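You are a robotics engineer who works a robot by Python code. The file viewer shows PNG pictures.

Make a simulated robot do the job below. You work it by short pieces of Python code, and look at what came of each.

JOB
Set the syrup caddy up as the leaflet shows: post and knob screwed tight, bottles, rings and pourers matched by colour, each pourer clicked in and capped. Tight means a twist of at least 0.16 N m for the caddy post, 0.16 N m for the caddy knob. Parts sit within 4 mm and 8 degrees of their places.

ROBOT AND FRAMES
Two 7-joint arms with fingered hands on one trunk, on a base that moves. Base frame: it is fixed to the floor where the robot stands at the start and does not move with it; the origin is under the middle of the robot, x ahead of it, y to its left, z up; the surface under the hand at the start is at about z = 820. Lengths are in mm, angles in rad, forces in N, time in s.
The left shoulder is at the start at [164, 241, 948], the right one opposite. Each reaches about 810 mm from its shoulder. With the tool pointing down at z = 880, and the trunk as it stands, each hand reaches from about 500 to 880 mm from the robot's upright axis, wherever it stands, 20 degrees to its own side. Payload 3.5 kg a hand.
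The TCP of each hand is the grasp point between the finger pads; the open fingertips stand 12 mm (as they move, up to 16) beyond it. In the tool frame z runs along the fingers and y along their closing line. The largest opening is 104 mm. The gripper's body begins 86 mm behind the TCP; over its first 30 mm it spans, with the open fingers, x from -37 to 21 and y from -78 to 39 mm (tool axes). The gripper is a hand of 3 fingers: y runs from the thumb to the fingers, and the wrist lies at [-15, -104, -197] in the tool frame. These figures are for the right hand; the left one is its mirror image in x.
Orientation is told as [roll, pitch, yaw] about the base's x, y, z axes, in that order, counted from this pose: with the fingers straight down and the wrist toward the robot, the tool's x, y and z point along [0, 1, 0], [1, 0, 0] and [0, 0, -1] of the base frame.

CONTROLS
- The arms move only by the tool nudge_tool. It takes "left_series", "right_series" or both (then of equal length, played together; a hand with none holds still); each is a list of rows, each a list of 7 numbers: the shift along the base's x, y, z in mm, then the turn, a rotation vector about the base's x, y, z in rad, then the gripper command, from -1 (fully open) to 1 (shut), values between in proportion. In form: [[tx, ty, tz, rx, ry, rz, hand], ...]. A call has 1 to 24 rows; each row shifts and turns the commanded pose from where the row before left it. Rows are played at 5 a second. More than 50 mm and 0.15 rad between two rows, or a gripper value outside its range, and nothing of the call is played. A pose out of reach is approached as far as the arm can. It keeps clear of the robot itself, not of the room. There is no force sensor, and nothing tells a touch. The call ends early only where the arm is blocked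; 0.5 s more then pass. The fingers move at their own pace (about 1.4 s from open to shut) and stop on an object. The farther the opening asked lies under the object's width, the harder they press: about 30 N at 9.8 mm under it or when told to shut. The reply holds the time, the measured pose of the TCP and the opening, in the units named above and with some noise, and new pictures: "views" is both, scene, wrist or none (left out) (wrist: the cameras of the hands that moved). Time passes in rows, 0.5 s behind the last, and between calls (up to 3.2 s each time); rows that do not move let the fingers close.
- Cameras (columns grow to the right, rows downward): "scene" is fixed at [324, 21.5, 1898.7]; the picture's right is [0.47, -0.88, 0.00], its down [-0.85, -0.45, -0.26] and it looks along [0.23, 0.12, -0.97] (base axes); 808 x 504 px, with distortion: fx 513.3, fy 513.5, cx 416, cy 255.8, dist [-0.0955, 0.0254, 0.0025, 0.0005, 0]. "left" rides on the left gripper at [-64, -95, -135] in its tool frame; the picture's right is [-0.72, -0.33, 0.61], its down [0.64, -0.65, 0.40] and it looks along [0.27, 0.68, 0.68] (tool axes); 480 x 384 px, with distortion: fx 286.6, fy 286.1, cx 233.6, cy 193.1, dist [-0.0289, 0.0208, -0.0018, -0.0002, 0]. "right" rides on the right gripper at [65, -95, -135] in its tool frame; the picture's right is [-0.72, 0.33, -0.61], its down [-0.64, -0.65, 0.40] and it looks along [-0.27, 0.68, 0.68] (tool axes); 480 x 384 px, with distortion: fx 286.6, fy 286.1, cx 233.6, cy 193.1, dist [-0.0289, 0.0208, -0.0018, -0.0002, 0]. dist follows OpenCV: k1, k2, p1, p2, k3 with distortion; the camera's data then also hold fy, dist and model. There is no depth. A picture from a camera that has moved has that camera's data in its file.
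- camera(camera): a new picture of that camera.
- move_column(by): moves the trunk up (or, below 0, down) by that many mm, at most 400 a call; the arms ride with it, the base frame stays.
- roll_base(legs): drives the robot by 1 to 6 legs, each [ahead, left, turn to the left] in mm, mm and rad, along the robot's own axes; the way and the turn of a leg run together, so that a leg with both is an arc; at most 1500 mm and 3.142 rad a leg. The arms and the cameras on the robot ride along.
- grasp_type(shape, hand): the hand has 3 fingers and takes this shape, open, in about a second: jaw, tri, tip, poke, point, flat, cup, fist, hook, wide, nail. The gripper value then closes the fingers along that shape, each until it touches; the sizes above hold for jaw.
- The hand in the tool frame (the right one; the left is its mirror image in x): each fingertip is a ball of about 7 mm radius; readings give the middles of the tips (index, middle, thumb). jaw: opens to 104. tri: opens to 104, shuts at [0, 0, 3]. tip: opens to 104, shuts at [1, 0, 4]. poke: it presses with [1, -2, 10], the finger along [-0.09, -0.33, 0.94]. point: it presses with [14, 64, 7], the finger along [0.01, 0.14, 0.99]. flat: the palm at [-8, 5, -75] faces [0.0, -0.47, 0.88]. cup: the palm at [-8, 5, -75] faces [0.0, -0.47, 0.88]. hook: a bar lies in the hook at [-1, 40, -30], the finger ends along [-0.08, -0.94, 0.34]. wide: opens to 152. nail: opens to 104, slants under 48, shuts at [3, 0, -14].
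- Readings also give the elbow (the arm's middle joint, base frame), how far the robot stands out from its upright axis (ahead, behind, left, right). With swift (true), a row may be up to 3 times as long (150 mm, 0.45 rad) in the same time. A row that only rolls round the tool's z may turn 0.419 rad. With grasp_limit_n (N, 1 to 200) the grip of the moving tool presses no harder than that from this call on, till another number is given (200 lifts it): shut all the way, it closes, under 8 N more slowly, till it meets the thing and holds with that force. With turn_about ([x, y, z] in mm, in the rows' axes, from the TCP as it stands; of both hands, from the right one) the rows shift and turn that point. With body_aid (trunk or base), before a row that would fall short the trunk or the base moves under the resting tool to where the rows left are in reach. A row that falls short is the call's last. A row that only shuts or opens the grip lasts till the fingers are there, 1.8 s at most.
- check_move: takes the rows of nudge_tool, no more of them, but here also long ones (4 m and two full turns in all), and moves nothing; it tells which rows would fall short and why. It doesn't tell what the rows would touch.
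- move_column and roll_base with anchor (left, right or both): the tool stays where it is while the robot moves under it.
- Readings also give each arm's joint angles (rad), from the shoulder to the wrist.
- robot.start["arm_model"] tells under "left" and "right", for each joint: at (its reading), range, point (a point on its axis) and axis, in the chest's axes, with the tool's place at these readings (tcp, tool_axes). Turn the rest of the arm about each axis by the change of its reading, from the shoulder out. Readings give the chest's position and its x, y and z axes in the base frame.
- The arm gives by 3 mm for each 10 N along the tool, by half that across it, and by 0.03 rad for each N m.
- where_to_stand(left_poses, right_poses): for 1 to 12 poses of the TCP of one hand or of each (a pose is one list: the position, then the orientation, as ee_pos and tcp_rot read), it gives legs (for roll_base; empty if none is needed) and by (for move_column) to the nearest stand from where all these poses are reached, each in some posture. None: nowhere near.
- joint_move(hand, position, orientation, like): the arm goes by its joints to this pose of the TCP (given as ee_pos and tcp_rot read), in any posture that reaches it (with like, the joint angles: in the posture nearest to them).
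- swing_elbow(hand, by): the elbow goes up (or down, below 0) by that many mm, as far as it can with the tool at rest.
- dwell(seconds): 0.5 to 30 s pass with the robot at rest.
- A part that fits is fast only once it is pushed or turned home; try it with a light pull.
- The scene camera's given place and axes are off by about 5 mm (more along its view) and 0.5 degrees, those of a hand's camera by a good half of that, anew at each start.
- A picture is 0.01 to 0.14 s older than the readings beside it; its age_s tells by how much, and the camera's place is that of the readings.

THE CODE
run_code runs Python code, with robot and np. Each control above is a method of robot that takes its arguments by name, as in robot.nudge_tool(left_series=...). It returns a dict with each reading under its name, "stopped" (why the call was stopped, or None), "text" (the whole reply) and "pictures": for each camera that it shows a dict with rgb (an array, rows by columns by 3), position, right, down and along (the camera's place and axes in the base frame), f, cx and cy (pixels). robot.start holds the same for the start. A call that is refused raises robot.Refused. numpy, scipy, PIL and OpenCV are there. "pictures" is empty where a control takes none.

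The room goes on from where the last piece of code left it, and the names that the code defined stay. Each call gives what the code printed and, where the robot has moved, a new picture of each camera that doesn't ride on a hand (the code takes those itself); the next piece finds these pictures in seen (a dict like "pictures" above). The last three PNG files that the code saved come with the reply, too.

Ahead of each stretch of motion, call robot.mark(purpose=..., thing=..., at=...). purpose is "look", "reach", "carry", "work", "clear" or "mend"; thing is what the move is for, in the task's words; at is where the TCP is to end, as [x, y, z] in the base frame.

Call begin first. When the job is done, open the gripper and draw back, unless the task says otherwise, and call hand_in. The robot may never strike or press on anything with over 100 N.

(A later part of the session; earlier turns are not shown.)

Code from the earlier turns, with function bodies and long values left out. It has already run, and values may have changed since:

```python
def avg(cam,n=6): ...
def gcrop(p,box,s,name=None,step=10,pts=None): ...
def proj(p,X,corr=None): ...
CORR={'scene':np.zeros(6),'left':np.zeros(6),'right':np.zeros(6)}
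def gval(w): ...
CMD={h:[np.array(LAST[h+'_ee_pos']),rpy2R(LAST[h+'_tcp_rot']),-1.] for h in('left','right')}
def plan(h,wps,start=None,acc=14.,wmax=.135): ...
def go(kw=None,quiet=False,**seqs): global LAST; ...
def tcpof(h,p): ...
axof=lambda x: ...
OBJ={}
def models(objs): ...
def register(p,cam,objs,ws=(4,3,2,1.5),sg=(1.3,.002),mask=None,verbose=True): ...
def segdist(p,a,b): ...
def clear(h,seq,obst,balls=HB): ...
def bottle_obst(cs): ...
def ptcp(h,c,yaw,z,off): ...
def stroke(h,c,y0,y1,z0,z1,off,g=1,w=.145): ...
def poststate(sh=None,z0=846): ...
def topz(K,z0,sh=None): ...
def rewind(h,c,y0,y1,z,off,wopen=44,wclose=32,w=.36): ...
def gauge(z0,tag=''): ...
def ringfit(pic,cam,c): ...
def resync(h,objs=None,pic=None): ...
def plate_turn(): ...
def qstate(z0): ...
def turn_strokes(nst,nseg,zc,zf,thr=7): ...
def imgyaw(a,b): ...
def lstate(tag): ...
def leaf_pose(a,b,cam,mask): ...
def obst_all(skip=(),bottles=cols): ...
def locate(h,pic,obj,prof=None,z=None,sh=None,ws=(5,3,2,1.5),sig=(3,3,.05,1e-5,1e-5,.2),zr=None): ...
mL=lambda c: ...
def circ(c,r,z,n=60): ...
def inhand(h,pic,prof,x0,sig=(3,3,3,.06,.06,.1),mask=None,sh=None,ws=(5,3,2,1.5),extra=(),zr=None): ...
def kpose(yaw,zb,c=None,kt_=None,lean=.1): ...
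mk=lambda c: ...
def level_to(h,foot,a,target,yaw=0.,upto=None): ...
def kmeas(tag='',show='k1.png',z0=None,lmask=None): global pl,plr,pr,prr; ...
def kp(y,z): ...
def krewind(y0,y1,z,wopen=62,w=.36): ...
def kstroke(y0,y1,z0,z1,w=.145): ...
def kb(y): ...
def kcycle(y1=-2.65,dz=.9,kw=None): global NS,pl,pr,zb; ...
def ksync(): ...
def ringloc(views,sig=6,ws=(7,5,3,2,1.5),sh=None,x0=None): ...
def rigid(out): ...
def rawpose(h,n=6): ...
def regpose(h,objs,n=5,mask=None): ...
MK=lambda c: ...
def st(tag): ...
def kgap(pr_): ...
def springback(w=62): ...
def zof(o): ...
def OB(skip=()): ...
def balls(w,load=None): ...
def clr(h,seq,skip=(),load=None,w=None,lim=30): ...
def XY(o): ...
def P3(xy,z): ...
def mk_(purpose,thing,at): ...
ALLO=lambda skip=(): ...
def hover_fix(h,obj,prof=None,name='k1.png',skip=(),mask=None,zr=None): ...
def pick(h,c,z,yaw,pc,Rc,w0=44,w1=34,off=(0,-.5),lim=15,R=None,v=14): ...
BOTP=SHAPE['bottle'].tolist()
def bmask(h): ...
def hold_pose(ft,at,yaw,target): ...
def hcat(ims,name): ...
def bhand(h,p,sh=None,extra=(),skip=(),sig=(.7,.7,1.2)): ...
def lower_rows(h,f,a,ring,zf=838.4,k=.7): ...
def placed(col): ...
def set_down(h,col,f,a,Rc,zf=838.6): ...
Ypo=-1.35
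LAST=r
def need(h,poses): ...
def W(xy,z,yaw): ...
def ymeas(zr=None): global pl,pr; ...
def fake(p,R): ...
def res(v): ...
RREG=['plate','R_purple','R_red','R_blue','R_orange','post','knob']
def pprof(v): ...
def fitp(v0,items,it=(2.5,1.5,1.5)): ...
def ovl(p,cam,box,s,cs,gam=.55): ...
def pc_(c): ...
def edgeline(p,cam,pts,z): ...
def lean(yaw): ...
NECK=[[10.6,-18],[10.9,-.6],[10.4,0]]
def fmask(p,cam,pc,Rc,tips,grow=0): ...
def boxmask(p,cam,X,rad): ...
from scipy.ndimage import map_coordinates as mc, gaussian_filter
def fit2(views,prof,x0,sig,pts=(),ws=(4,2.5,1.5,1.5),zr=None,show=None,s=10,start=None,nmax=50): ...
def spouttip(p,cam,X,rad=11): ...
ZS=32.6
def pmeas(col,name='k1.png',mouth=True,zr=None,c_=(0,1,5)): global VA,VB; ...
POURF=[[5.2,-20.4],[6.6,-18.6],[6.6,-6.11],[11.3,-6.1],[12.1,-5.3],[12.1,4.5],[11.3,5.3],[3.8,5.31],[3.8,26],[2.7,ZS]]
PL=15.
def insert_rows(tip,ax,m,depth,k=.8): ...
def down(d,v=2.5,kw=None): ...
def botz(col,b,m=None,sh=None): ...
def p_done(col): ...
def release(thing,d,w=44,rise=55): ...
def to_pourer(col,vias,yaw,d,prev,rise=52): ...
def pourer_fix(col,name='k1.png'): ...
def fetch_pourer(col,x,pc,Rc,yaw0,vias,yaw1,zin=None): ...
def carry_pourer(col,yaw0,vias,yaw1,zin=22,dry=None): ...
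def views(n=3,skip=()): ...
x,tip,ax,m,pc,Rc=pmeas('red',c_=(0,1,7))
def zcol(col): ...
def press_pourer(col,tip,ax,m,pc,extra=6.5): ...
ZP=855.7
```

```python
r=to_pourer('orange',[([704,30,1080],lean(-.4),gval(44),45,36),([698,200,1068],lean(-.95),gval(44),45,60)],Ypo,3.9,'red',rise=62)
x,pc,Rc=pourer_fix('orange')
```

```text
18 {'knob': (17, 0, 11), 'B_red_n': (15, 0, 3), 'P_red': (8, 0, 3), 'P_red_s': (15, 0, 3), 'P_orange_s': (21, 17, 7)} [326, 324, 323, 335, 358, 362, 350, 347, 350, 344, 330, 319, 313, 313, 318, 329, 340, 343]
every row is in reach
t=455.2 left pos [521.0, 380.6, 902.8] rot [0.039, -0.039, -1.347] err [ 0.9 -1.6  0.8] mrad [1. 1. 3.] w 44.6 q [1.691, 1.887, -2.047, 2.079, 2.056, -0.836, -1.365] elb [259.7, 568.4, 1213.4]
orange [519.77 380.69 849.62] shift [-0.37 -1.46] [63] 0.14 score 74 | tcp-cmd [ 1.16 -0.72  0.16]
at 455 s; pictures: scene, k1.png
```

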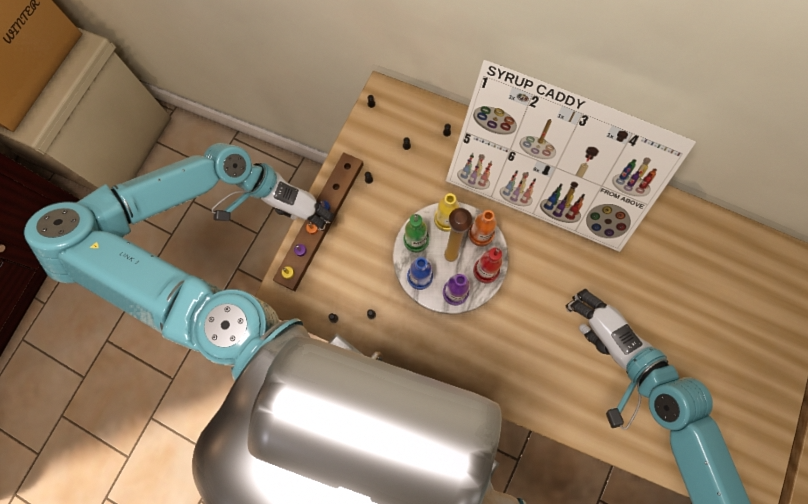

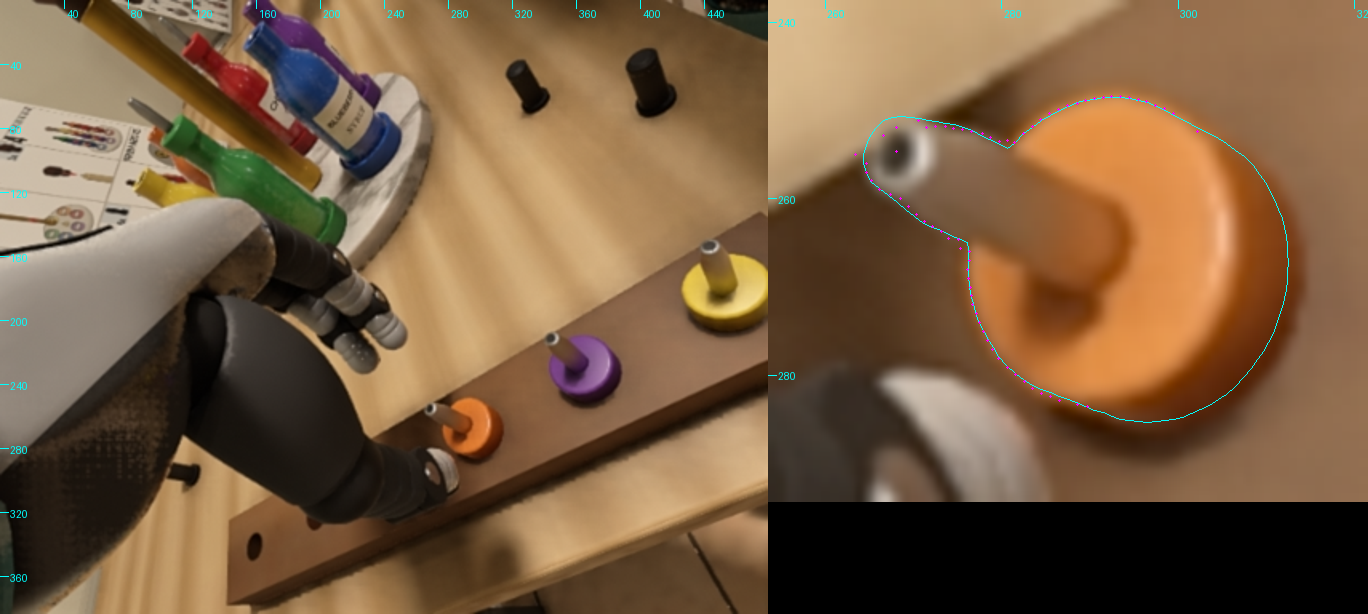

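```python
def fetch_pourer(col,x,pc,Rc,yaw0,vias,yaw1,zin=22):
    carry_pourer(col,yaw0,vias,yaw1,zin,dry=[P3(x[:2],ZP),lean(yaw0),1.])
    r=pick('left',x[:2],ZP,yaw0,pc,Rc,w0=42,w1=33,R=lean(yaw0),off=(0,1.),lim=14)
    T=np.array(r['left_fingertips']);span=T[:2,1].mean()-T[2,1];print('span',span)
    assert 27.5<span<33.5
    return carry_pourer(col,yaw0,vias,yaw1,zin)
x,tip,ax,m,pc,Rc=fetch_pourer('orange',x,pc,Rc,Ypo,[([570,330,985],lean(-1.45),1,40,60),([700,190,1030],lean(-1.85),1,40,50)],-2.05,zin=24)
```

```text
18 {'P_blue': (26, 0, 0), 'P_purple': (28, 0, 16), 'knob': (22, 13, 5), 'B_orange_n': (4, 17, 17)} 336 every row is in reach
t=458.6 left pos [520.1, 381.0, 858.1] rot [0.036, -0.034, -1.354] err [ 0.5 -0.7  2.4] mrad [ 5.  5. -4.] w 18.3 q [1.663, 1.798, -2.19, 2.004, 2.112, -0.691, -1.492] elb [286.8, 567.3, 1211.8]
[[-8.8, 15.3, 3.2], [7.6, 15.9, 4.4], [0.5, -16.4, 3.4]]
span 32.0
18 {'P_blue': (25, 0, 0), 'P_purple': (28, 0, 16), 'knob': (22, 13, 5), 'B_orange_n': (4, 17, 17)} 336 every row is in reach
t=462.5 left pos [683.8, 52.6, 1004.5] rot [0.041, -0.034, -2.056] err [-0.8 -0.8  2.6] mrad [ 5. -4. -6.] w 16.1 q [1.717, 0.592, -1.719, 1.428, 2.248, -1.129, -1.257] elb [567.9, 364.0, 1232.0]
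[[-9.1, 14.5, 3.4], [8.8, 16.2, 4.2], [0.5, -16.4, 3.4]]
collar [682.93  51.37 993.77] tilt [ 26.52 -50.59] plug end [682.39  52.4  973.4 ] [36, 22] 0.32 tipscore 19 | tool [1.19 1.29 9.52] [ 0.09  0.07 -0.99] tcp-cmd [-2.27  0.12  1.24]
mouth [684.14  51.99 963.08] [35, 28] 0.24 plug-mouth [-1.75  0.41 10.32]
at 463 s; pictures: scene, k1.png
```

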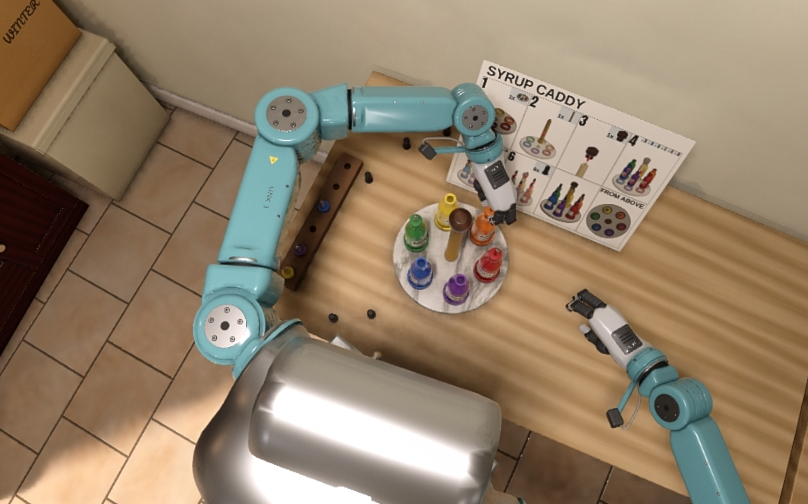

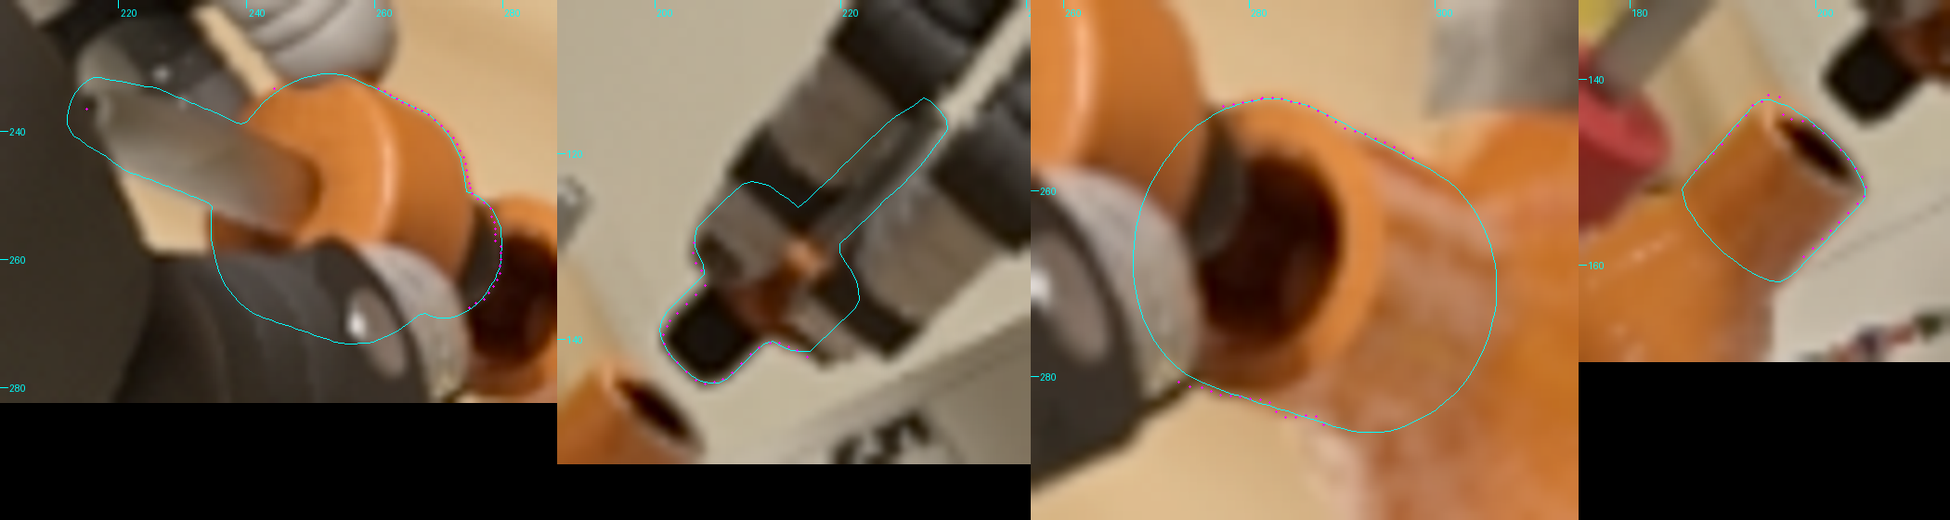

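```python
def zcol(col,c_=(0,2.3,7.3)):
    a,b,pc,Rc,ma,mb=views();c0=pc+Rc@np.array(CT)
    uv,sc=spouttip(a,'left',c0+[0,0,ZS],7);x=None;sh=[]
    for ws in ((4,3),(2,1.5)):x,n,e=fit2([(a,'left',ma),(b,'right',mb)],POURF,c0,(2,2,1.5,.03,.03,.1),pts=[(a,'left',ZS,uv,4.)] if sc>25 else [],ws=ws,start=x,zr=(-5.5,40))
    z,n2,_=fit2([(b,'right',mb)],BOTP,[*x[:2],x[2]-129.8],(.7,.7,3,.012,.012,.02),ws=(3,2,1.5),zr=(62,112))
    u=proj(b,np.array([x[:3]]),CORR['right'])[0].astype(int)
    print('  collar %.2f bottle %.2f diff %.2f'%(x[2],z[2],x[2]-z[2]),n,n2,'give %.1f'%(pc[2]-CMD['left'][0][2]),'tool',Rc.T@(x[:3]-pc),LAST['left_fingertips'])
    return x[2],z[2],pc[2]-CMD['left'][0][2],b,u,a
CT=Rc.T@(x[:3]-pc)-[0,0,.7]
dc,db=press_pourer('orange',tip,ax,m,pc)
```

```text
t=464.9 left pos [685.6, 52.6, 978.0] rot [0.081, -0.064, -2.057] err [-0.1 -1.6  7.2] mrad [ 0. -4. -5.] w 16.2 q [1.665, 0.611, -1.738, 1.433, 2.253, -1.052, -1.333] elb [560.1, 367.8, 1215.3]
  collar 968.71 bottle 838.41 diff 130.30 [15, 0] [34] give 6.8 tool [0.76 0.74 9.08] [[-9.1, 14.5, 3.4], [8.8, 14.6, 4.4], [0.5, -16.4, 3.4]]
t=465.9 left pos [685.4, 53.3, 980.0] rot [0.076, -0.061, -2.058] err [-0.3 -0.9 -1. ] mrad [ 5. -1. -6.] w 16.1 q [1.67, 0.611, -1.731, 1.435, 2.251, -1.063, -1.325] elb [563.7, 369.6, 1219.4]
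  collar 971.89 bottle 843.00 diff 128.89 [14, 2] [39] give -0.4 tool [0.99 1.11 8.92] [[-9.1, 14.5, 3.4], [9.9, 16.4, 3.7], [0.5, -16.4, 3.4]]
pull: collar +3.18 bottle +4.59
at 466 s; pictures: scene, k2.png
```

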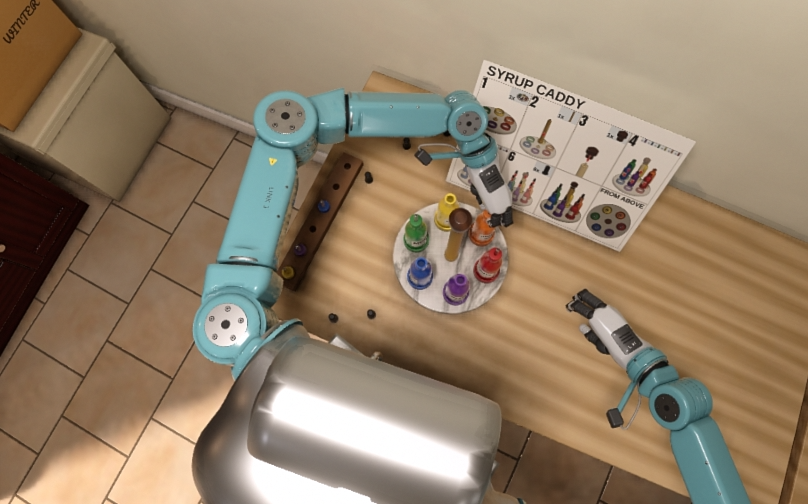

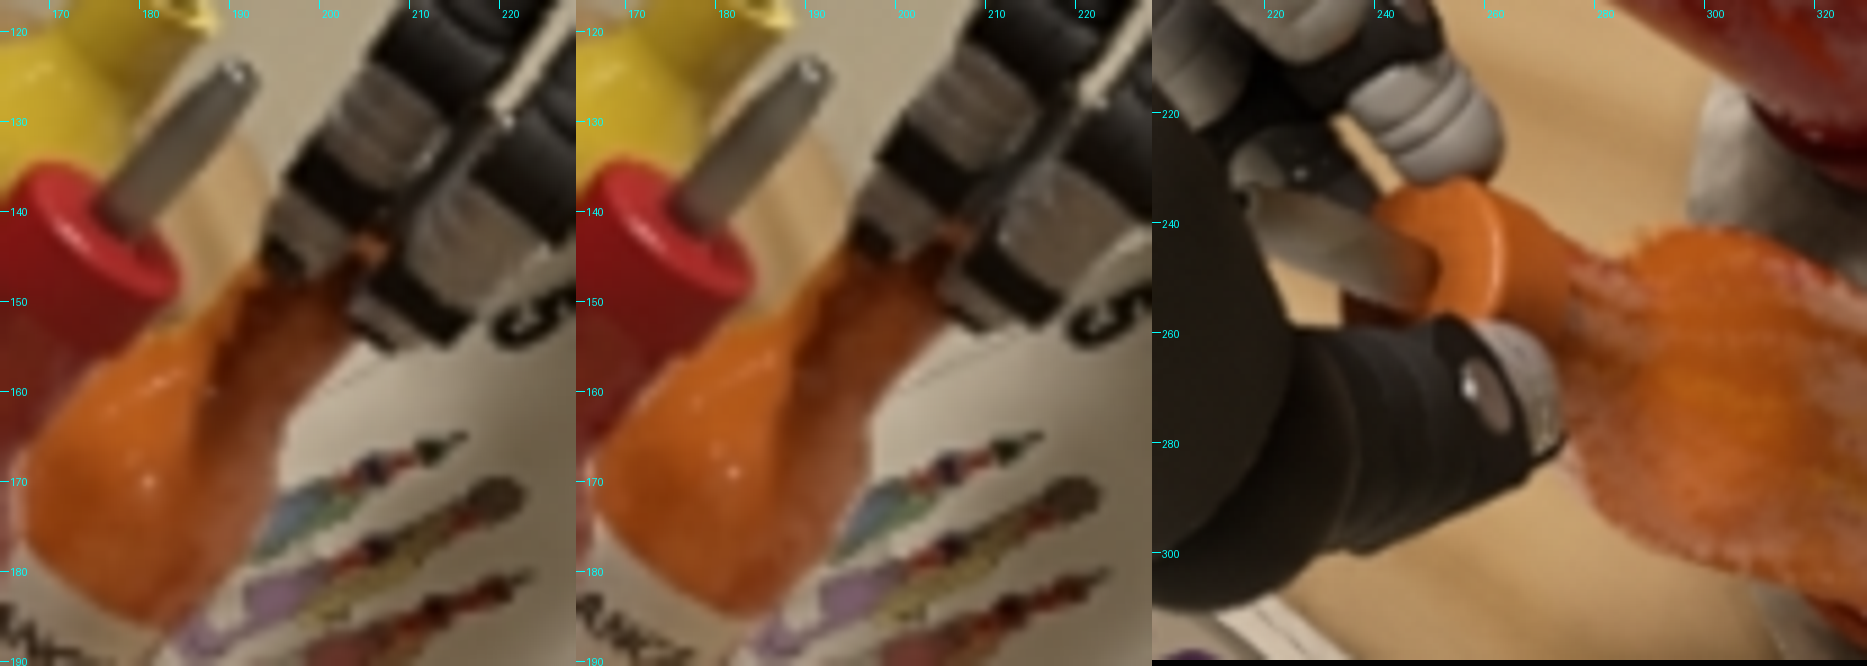

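```python
p_done('orange')
r=to_pourer('yellow',[([700,190,1040],lean(-1.85),gval(44),45,50),([520,330,990],lean(-1.5),gval(44),45,60)],-1.45,2.6,'orange',rise=58)
x,pc,Rc=pourer_fix('yellow')
```

```text
17 {'knob': (23, 4, 5), 'B_orange_n': (16, 0, 3), 'P_orange': (8, 0, 3), 'P_orange_s': (15, 0, 3), 'P_yellow_s': (21, 16, 7)} [473, 472, 470, 464, 458, 451, 427, 392, 360, 333, 309, 289, 272, 261, 269, 281, 285]
every row is in reach
t=471.0 left pos [411.0, 373.1, 903.1] rot [0.037, -0.037, -1.453] err [ 1.3 -1.9  1.1] mrad [ 3.  3. -3.] w 45.0 q [1.731, 2.264, -2.124, 2.325, 1.904, -1.012, -1.491] elb [153.1, 540.7, 1199.4]
yellow [409.95 373.92 849.62] shift [ 0.21 -1.13] [47] 0.19 score 75 | tcp-cmd [-0.03 -1.    0.05]
at 471 s; pictures: scene, k1.png
```

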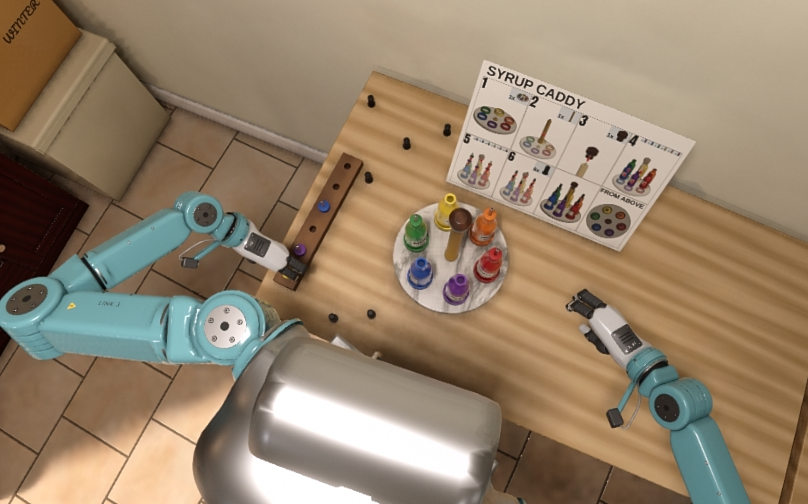

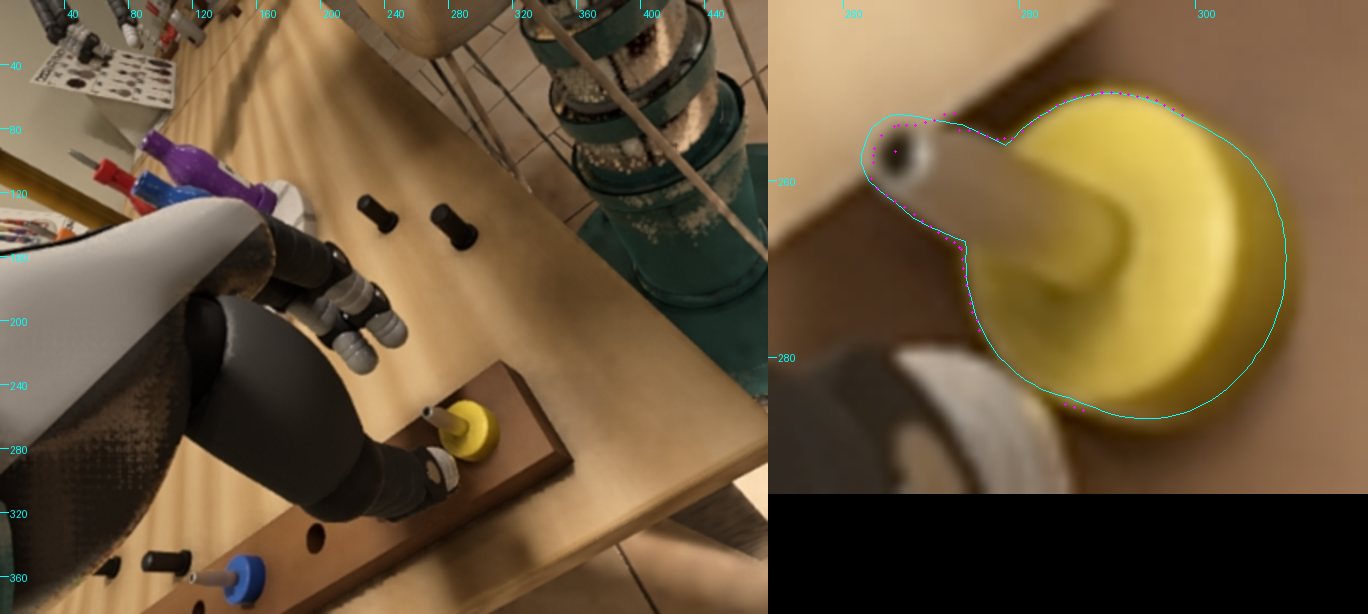

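```python
def pick2(c,z,R,pc,Rc,w0=42,w1=33,off=(0,1.),lim=14,zt=None):
    CMD['left']=[pc,Rc,CMD['left'][2]];p=P3(c,z)-R@[off[0],off[1],0]
    r=go(left=plan('left',[(p+[0,0,12],R,gval(w0),14,4),(p,R,gval(w0-3),9)]),kw=dict(grasp_limit_n=lim))
    za=.5*(r['left_ee_pos'][2]-.3+rawpose('left',4)[0][2]);dz=np.clip((zt or z)-za,-2.5,2);print('z',round(za,1),'trim',round(dz,1))
    if abs(dz)<.6:dz=0
    p=p+[0,0,dz];r=go(left=[(p,R,gval(w1)),(p,R,1.),(p,R,1.)]);print(r['left_fingertips']);return r
def fetch_pourer(col,x,pc,Rc,yaw0,vias,yaw1,zin=22):
    carry_pourer(col,yaw0,vias,yaw1,zin,dry=[P3(x[:2],ZP),lean(yaw0),1.])
    r=pick2(x[:2],855.5,lean(yaw0),pc,Rc,zt=856.2)
    T=np.array(r['left_fingertips']);span=T[:2,1].mean()-T[2,1];print('span',span)
    assert 27.5<span<33.5
    return carry_pourer(col,yaw0,vias,yaw1,zin)
x,tip,ax,m,pc,Rc=fetch_pourer('yellow',x,pc,Rc,-1.45,[([490,345,965],lean(-1.4),1,40,50),([660,215,1025],lean(-1.1),1,40,50)],-1.0,zin=22)
```

```text
17 {'P_purple': (28, 3, 17), 'P_purple_s': (18, 4, 17), 'B_yellow_n': (4, 16, 17)} 281 every row is in reach
t=472.4 left pos [410.7, 377.1, 856.8] rot [0.036, -0.034, -1.454] err [0.9 2.2 1.3] mrad [ 5.  5. -4.] w 39.4 q [1.77, 2.201, -2.3, 2.238, 1.866, -0.899, -1.567] elb [170.1, 545.1, 1188.9]
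z 856.0 trim 0.2
t=474.8 left pos [410.5, 376.8, 857.2] rot [0.036, -0.034, -1.454] err [0.7 1.9 1.7] mrad [ 5.  5. -4.] w 16.7 q [1.768, 2.201, -2.299, 2.239, 1.864, -0.901, -1.564] elb [167.6, 543.5, 1188.7]
[[-8.4, 15.0, 4.2], [9.1, 15.7, 3.4], [0.2, -16.4, 3.8]]
span 31.75
17 {'P_purple': (28, 0, 0), 'P_purple_s': (18, 4, 17), 'B_yellow_n': (4, 16, 17)} 281 every row is in reach
t=478.6 left pos [677.5, 133.6, 1003.2] rot [0.035, -0.038, -1.004] err [0.5 0.4 1.3] mrad [-1.  5. -4.] w 18.1 q [1.847, 1.033, -1.855, 2.077, 1.353, -0.744, 0.295] elb [496.7, 479.0, 1243.9]
[[-9.1, 14.9, 4.4], [9.1, 15.7, 3.4], [0.6, -14.5, 2.3]]
collar [677.87 133.12 994.79] tilt [  8.66 -16.1 ] plug end [677.69 133.45 974.39] [30, 49] 0.25 tipscore 47 | tool [0.89 1.68 8.58] [ 0.03  0.06 -1.  ] tcp-cmd [-1.24  0.92  1.32]
mouth [677.74 131.26 963.96] [11, 28] 0.13 plug-mouth [-0.05  2.19 10.43]
at 479 s; pictures: scene, k1.png
```

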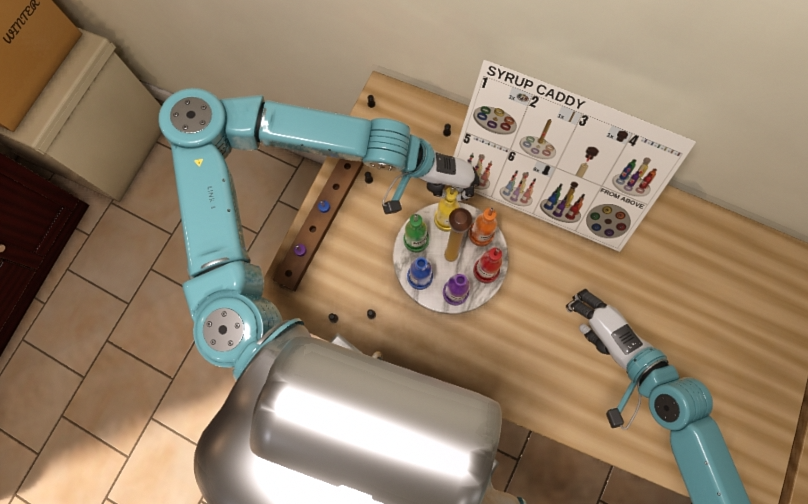

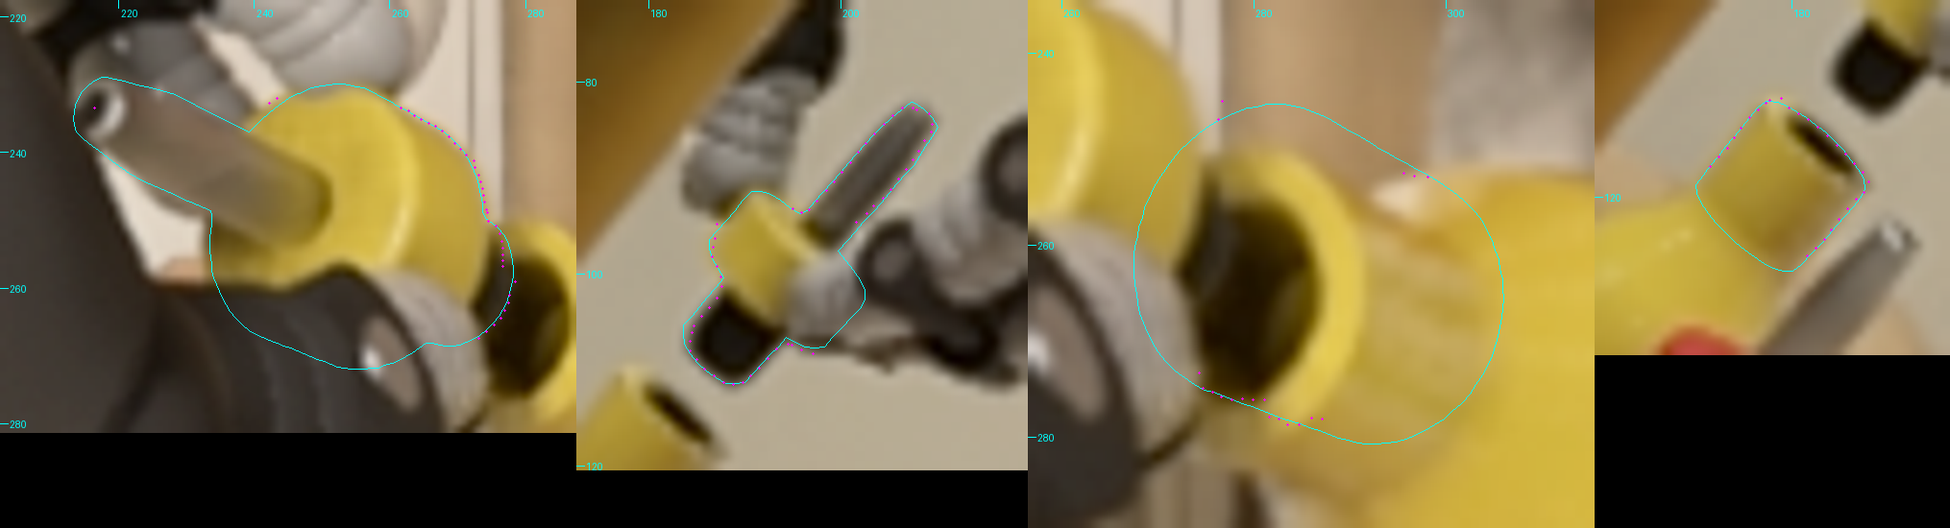

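```python
def mouthfit(col,a,b,ma,mb,xc,sh=None):
    ca=boxmask(a,'left',xc[:3],14.5);ax_=axof(xc);cp=boxmask(a,'left',xc[:3]-17*ax_,8.5);mm=lambda c:ma(c)&ca(c)&cp(c)
    g=gaussian_filter(np.asarray(a['rgb'],float).max(2),.7);c0=(XY('B_'+col)+XY('R_'+col))/2;best=(-1e9,)
    for dx in np.arange(-5,5.1,.5):
        for dy in np.arange(-5,5.1,.5):
            c=c0+[dx,dy];ui=proj(a,circ(c,6.2,963.3,25),CORR['left']);uo=proj(a,circ(c,8.6,963.3,25),CORR['left']);k=mm(ui)&mm(uo)
            if k.sum()<8:continue
            s=(np.log(mc(g,uo[k].T[::-1],order=1)+8)-np.log(mc(g,ui[k].T[::-1],order=1)+8)).sum()/(k.sum()+4)
            if s>best[0]:best=(s,c)
    y,n,e=fit2([(a,'left',mm),(b,'right',mb)],NECK,P3(best[1],963.2),(1.5,1.5,.7,.003,.003,.1),ws=(2,1.5,1.5),show=sh,zr=(-16,1))
    print('hole',best[1],'%.2f'%best[0],'mouth',y[:3],n,round(e,2));return y[:3],best[1]
def pmeas(col,name='k1.png',mouth=True,zr=None,c_=(0,1,7)):
    global VA,VB
    a,b,pc,Rc,ma,mb=views(skip=('B_'+col,));VA,VB=a,b;sh=[];x=None;T=np.array(LAST['left_fingertips'])
    c0=pc+Rc@[c_[0],(T[:2,1].mean()+T[2,1])/2+c_[1],c_[2]]
    uv,sc=spouttip(a,'left',c0+[0,0,ZS])
    for ws in ((4,3),(2,1.5)):x,n,e=fit2([(a,'left',ma),(b,'right',mb)],POURF,c0,(2.5,2.5,2.5,.08,.08,.1),pts=[(a,'left',ZS,uv,4.)] if sc>15 else [],ws=ws,start=x,show=sh if ws[0]==2 else None,zr=zr)
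    ax=axof(x);ax=ax/np.linalg.norm(ax);tip=x[:3]-(5.4+PL)*ax
    print('collar',x[:3],'tilt',x[3:5]*1000,'plug end',tip,n,round(e,2),'tipscore %d'%sc,'| tool',Rc.T@(x[:3]-pc),Rc.T@ax,'tcp-cmd',pc-CMD['left'][0])
    m,hole=mouthfit(col,a,b,ma,mb,x,sh);print('plug-mouth',tip-m)
    hcat(sh,name);return x,tip,ax,m,pc,Rc
x,tip,ax,m,pc,Rc=pmeas('yellow')
```

```text
collar [677.88 133.04 994.84] tilt [  6.92 -12.07] plug end [677.74 133.29 974.45] [26, 49] 0.25 tipscore 48 | tool [0.86 1.76 8.52] [ 0.03  0.05 -1.  ] tcp-cmd [-1.24  0.92  1.32]
hole [679.73 134.73] 0.76 mouth [679.76 134.68 963.  ] [19, 28] 0.25
plug-mouth [-2.02 -1.39 11.45]
at 479 s; pictures: k1.png
```

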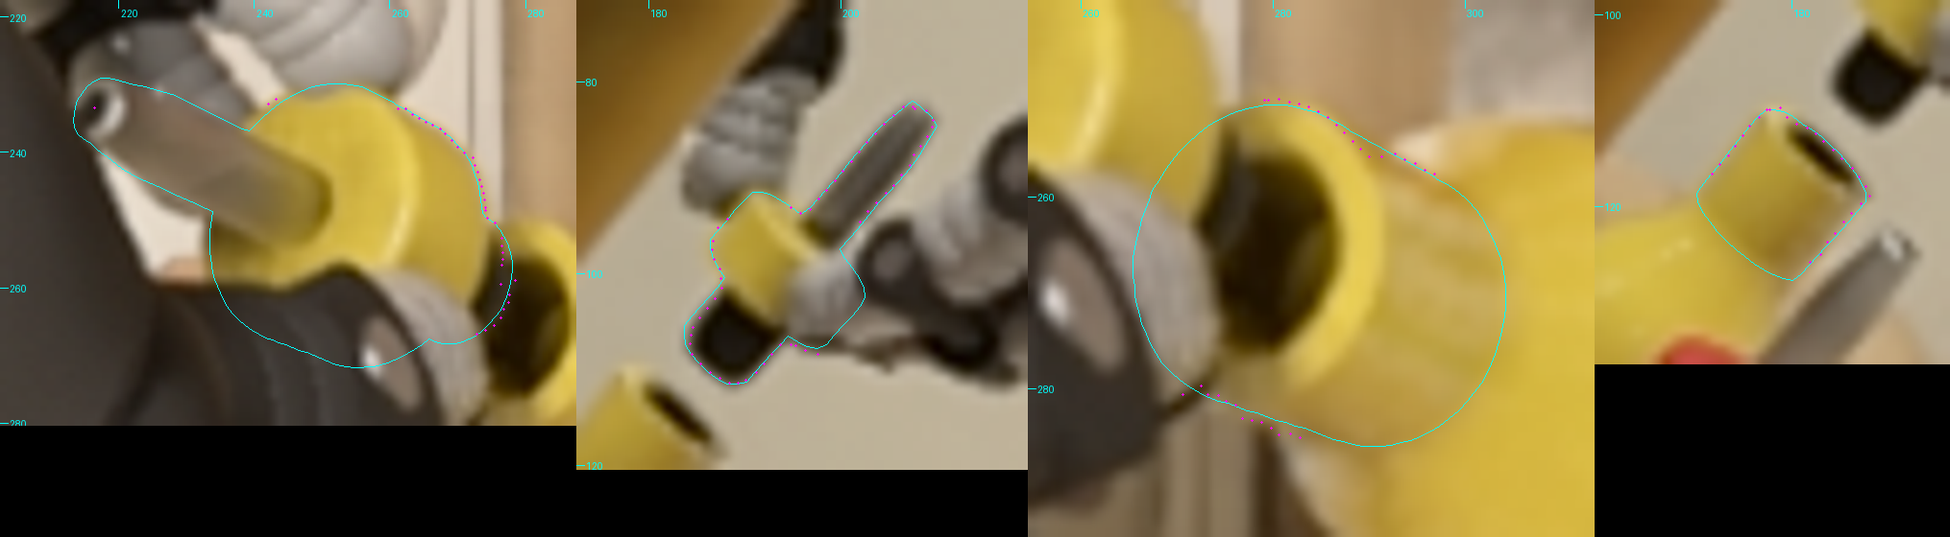

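```python
OBJ['B_yellow'][2]=m[:2].copy()
CT=Rc.T@(x[:3]-pc)-[0,0,.7]
def press_pourer(col,tip,ax,m,pc,extra=6.5):
    g0=pc[2]-CMD['left'][0][2]
    mk_('work',col+' pourer',P3(m,976))
    go(left=insert_rows(tip,ax,m,14.3+extra))
    c0,b0,g,B0,u,A0=zcol(col)
    down(-(np.clip(g,3,8.5)+4.8),3.6)
    c1,b1,g1,B1,_,A1=zcol(col)
    box=(max(0,u[0]-38),max(0,u[1]-28),u[0]+26,u[1]+46)
    hcat([gcrop(B0,box,8,step=10),gcrop(B1,box,8,step=10),gcrop(A0,(235,215,335,320),4.5,step=20),gcrop(A1,(235,215,335,320),4.5,step=20)],'k2.png')
    print('pull: collar +%.2f bottle +%.2f'%(c1-c0,b1-b0));return c1-c0,b1-b0
dc,db=press_pourer('yellow',tip,ax,m,pc)
```

```text
t=480.5 left pos [679.6, 134.9, 976.4] rot [0.044, -0.053, -1.003] err [ 0.7 -0.   6.7] mrad [ 1. -5. -3.] w 18.2 q [1.775, 1.035, -1.871, 2.066, 1.255, -0.682, 0.319] elb [499.2, 478.8, 1228.9]
  collar 969.33 bottle 839.39 diff 129.95 [12, 30] [32] give 6.5 tool [0.78 1.64 7.02] [[-9.1, 14.9, 4.4], [9.1, 15.7, 3.4], [0.6, -14.5, 2.3]]
t=481.7 left pos [678.6, 135.1, 981.0] rot [0.041, -0.047, -1.004] err [-0.3  0.2 -0. ] mrad [ 4.  1. -4.] w 17.6 q [1.799, 1.031, -1.887, 2.068, 1.272, -0.689, 0.318] elb [499.6, 477.4, 1238.2]
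  collar 972.96 bottle 843.98 diff 128.98 [11, 31] [36] give 0.1 tool [0.82 1.55 8.23] [[-8.7, 14.0, 4.3], [9.1, 15.7, 3.4], [-0.6, -15.3, 3.3]]
pull: collar +3.62 bottle +4.59
at 482 s; pictures: scene, k2.png
```

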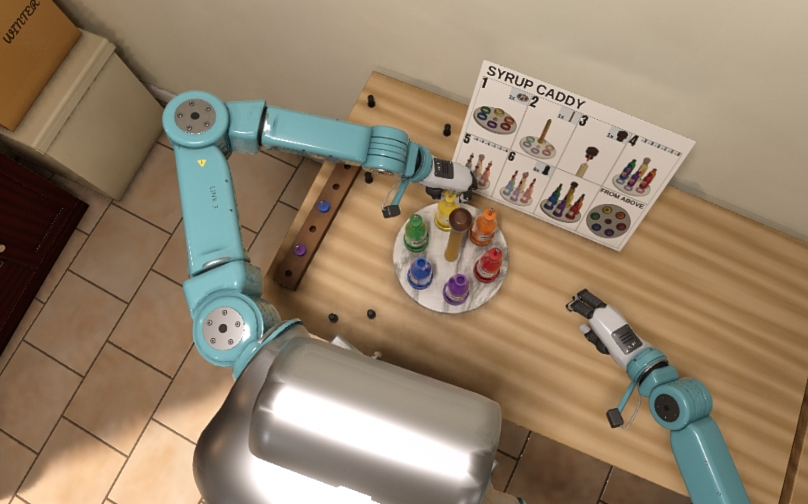

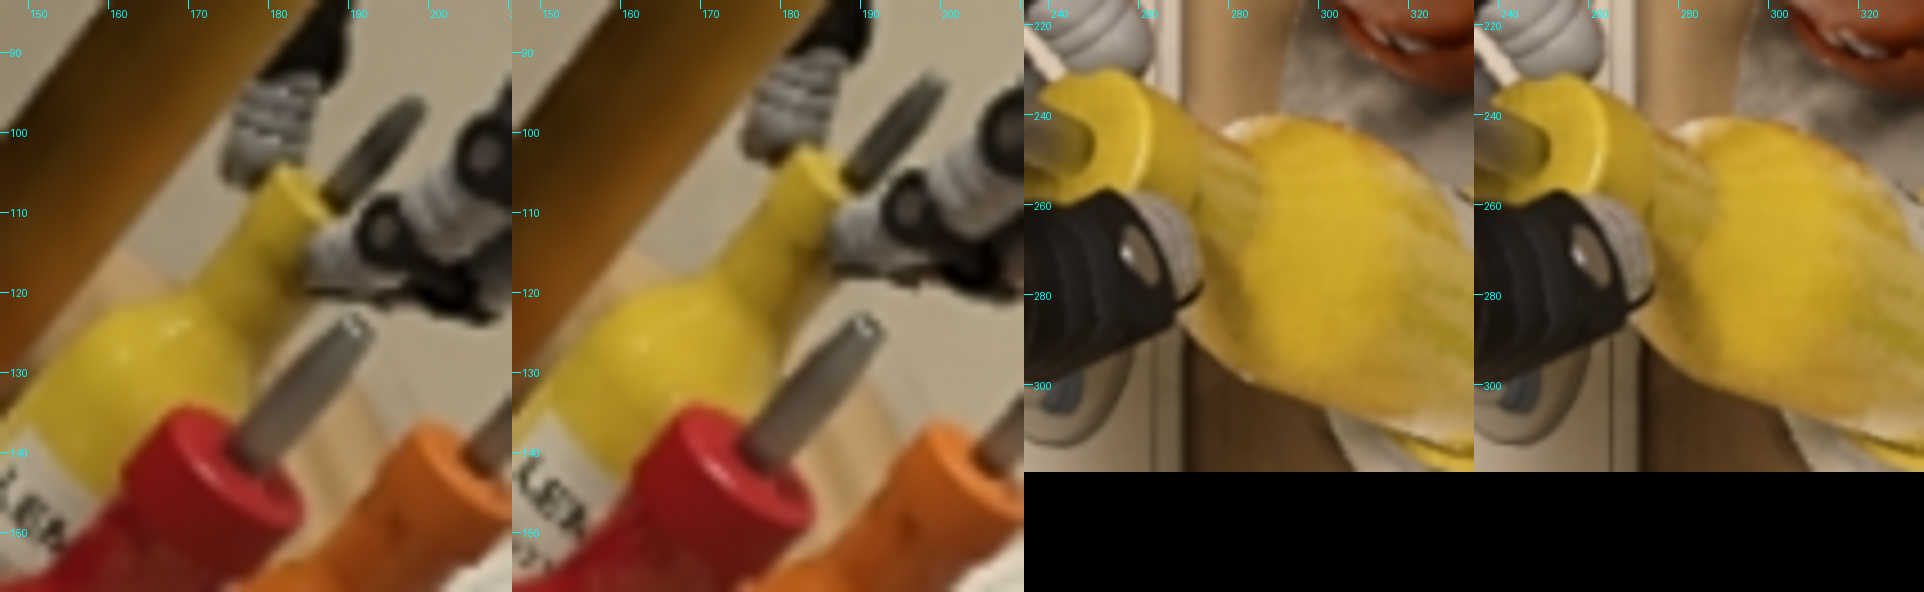

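```python
p_done('yellow')
r=to_pourer('purple',[([650,225,1035],lean(-1.15),gval(44),45,50)],-1.45,3.8,'yellow',rise=58)
x,pc,Rc=pourer_fix('purple','k2.png')
VP=[([500,300,985],lean(-1.6),1,40,50),([526,170,1030],lean(-1.7),1,36,40),([526,85,1030],lean(-1.5),1,32,25)]
carry_pourer('purple',-1.45,VP,-1.15,20,dry=[P3(x[:2],ZP),lean(-1.45),1.])
```

```text
14 {'P_green_s': (27, 0, 9), 'B_yellow_n': (16, 0, 7), 'P_yellow': (9, 0, 7), 'P_yellow_s': (17, 0, 7), 'P_purple_s': (21, 13, 7)} [347, 345, 343, 338, 334, 324, 309, 297, 289, 287, 290, 302, 312, 316]
every row is in reach
t=486.3 left pos [466.6, 379.5, 903.0] rot [0.04, -0.036, -1.454] err [1.  0.6 1. ] mrad [ 4.  0. -4.] w 45.7 q [1.808, 2.079, -2.133, 2.199, 1.953, -0.993, -1.431] elb [208.0, 556.9, 1193.2]
purple [464.61 378.17 849.61] shift [-1.   -0.76] [64] 0.16 score 71 | tcp-cmd [-0.43  1.28  0.21]
19 {'B_purple_n': (4, 18, 17), 'knob': (26, 18, 10)} 250 every row is in reach
at 486 s; pictures: scene, k2.png
```

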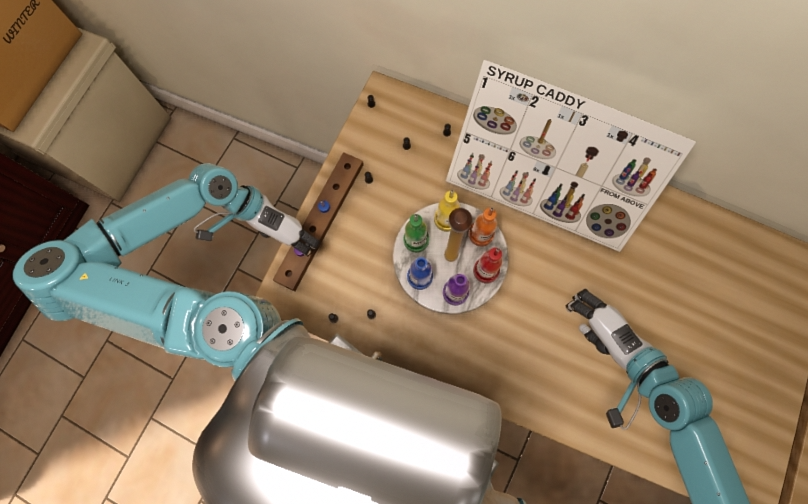

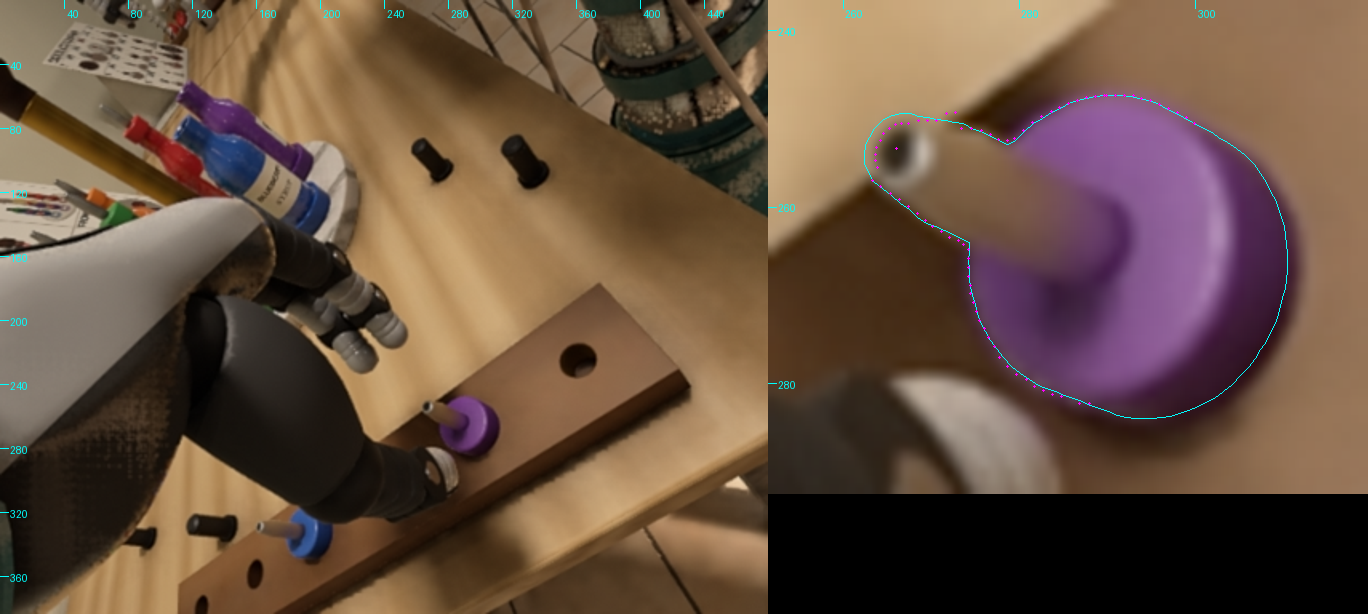

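```python
x,tip,ax,m,pc,Rc=fetch_pourer('purple',x,pc,Rc,-1.45,VP,-1.15,zin=20)
```

```text
19 {'B_purple_n': (4, 18, 17), 'knob': (26, 18, 10)} 250 every row is in reach
t=487.8 left pos [465.6, 377.7, 855.2] rot [0.04, -0.036, -1.454] err [ 1.1 -1.5 -0.3] mrad [ 4.  0. -4.] w 40.0 q [1.789, 1.981, -2.307, 2.11, 1.972, -0.819, -1.543] elb [232.1, 563.0, 1195.8]
z 854.9 trim 1.3
t=490.1 left pos [465.8, 377.9, 856.8] rot [0.04, -0.035, -1.453] err [ 1.3 -1.3  0.1] mrad [ 5.  1. -3.] w 16.8 q [1.787, 1.983, -2.299, 2.115, 1.969, -0.822, -1.538] elb [231.0, 564.2, 1198.2]
[[-9.1, 14.2, 3.3], [8.6, 14.0, 3.5], [-0.2, -16.7, 3.5]]
span 30.799999999999997
19 {'B_purple_n': (4, 18, 17), 'knob': (26, 18, 10)} 250 every row is in reach
t=494.4 left pos [545.0, 43.9, 1002.7] rot [0.035, -0.038, -1.156] err [0.8 0.1 0.8] mrad [-0.  5. -6.] w 17.0 q [1.792, 0.81, -1.799, 2.438, 0.983, -0.922, 0.84] elb [539.5, 421.4, 1240.4]
[[-9.1, 14.2, 3.3], [8.6, 14.0, 3.5], [-0.2, -16.7, 3.5]]
collar [544.19  43.61 994.66] tilt [15.19 35.34] plug end [543.88  42.89 974.28] [18, 53] 0.28 tipscore 30 | tool [0.92 0.76 8.43] [ 0.06  0.01 -1.  ] tcp-cmd [-1.6   0.29  1.08]
hole [544.6  42. ] 1.19 mouth [544.84  41.8  963.75] [19, 34] 0.38
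plug-mouth [-0.95  1.09 10.53]
at 494 s; pictures: scene, k1.png
```

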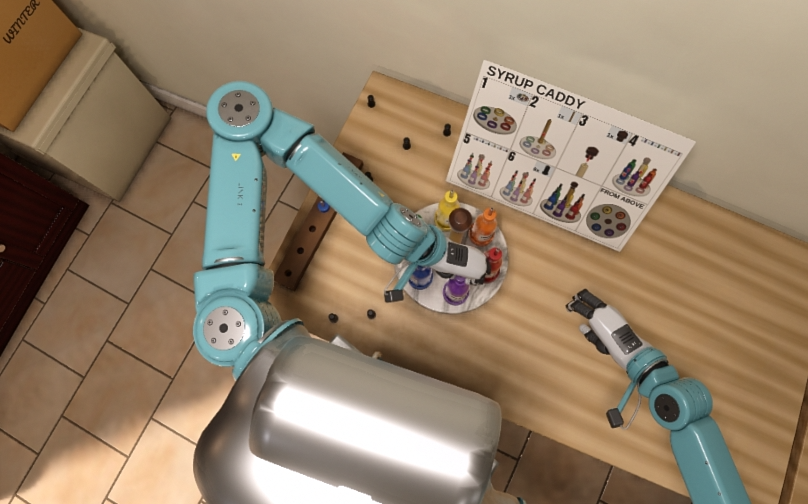

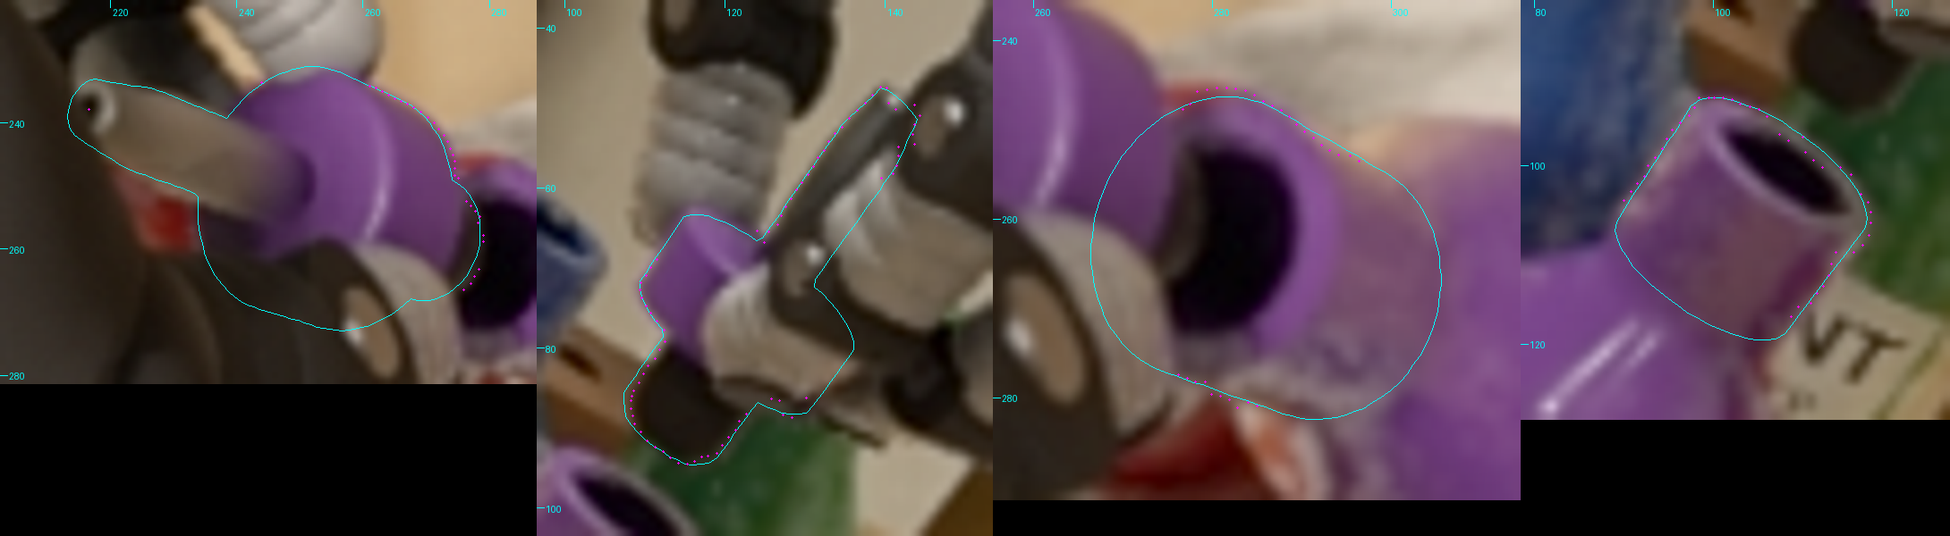

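```python
OBJ['B_purple'][2]=m[:2].copy()
CT=Rc.T@(x[:3]-pc)-[0,0,.7]
dc,db=press_pourer('purple',tip,ax,m,pc)
```

```text
t=496.6 left pos [544.4, 40.8, 976.7] rot [0.065, -0.027, -1.15] err [-0.5 -1.1  6.1] mrad [-6. -5.  1.] w 17.1 q [1.731, 0.763, -1.848, 2.419, 0.846, -0.942, 0.897] elb [545.8, 414.2, 1227.3]
  collar 969.34 bottle 839.23 diff 130.11 [12, 30] [67] give 5.9 tool [ 0.64 -0.46  7.28] [[-9.7, 12.5, 3.0], [8.7, 14.2, 3.2], [-0.2, -16.7, 3.5]]
t=497.7 left pos [544.6, 40.9, 980.6] rot [0.061, -0.021, -1.148] err [-0.3 -1.  -0.8] mrad [-2.  1.  3.] w 17.0 q [1.747, 0.763, -1.84, 2.424, 0.876, -0.948, 0.892] elb [547.1, 415.7, 1233.0]
  collar 973.55 bottle 843.70 diff 129.85 [13, 35] [57] give 0.1 tool [ 0.54 -0.33  7.97] [[-8.7, 13.4, 4.1], [9.2, 14.3, 4.2], [-0.2, -16.7, 3.5]]
pull: collar +4.21 bottle +4.48
at 498 s; pictures: scene, k2.png
```

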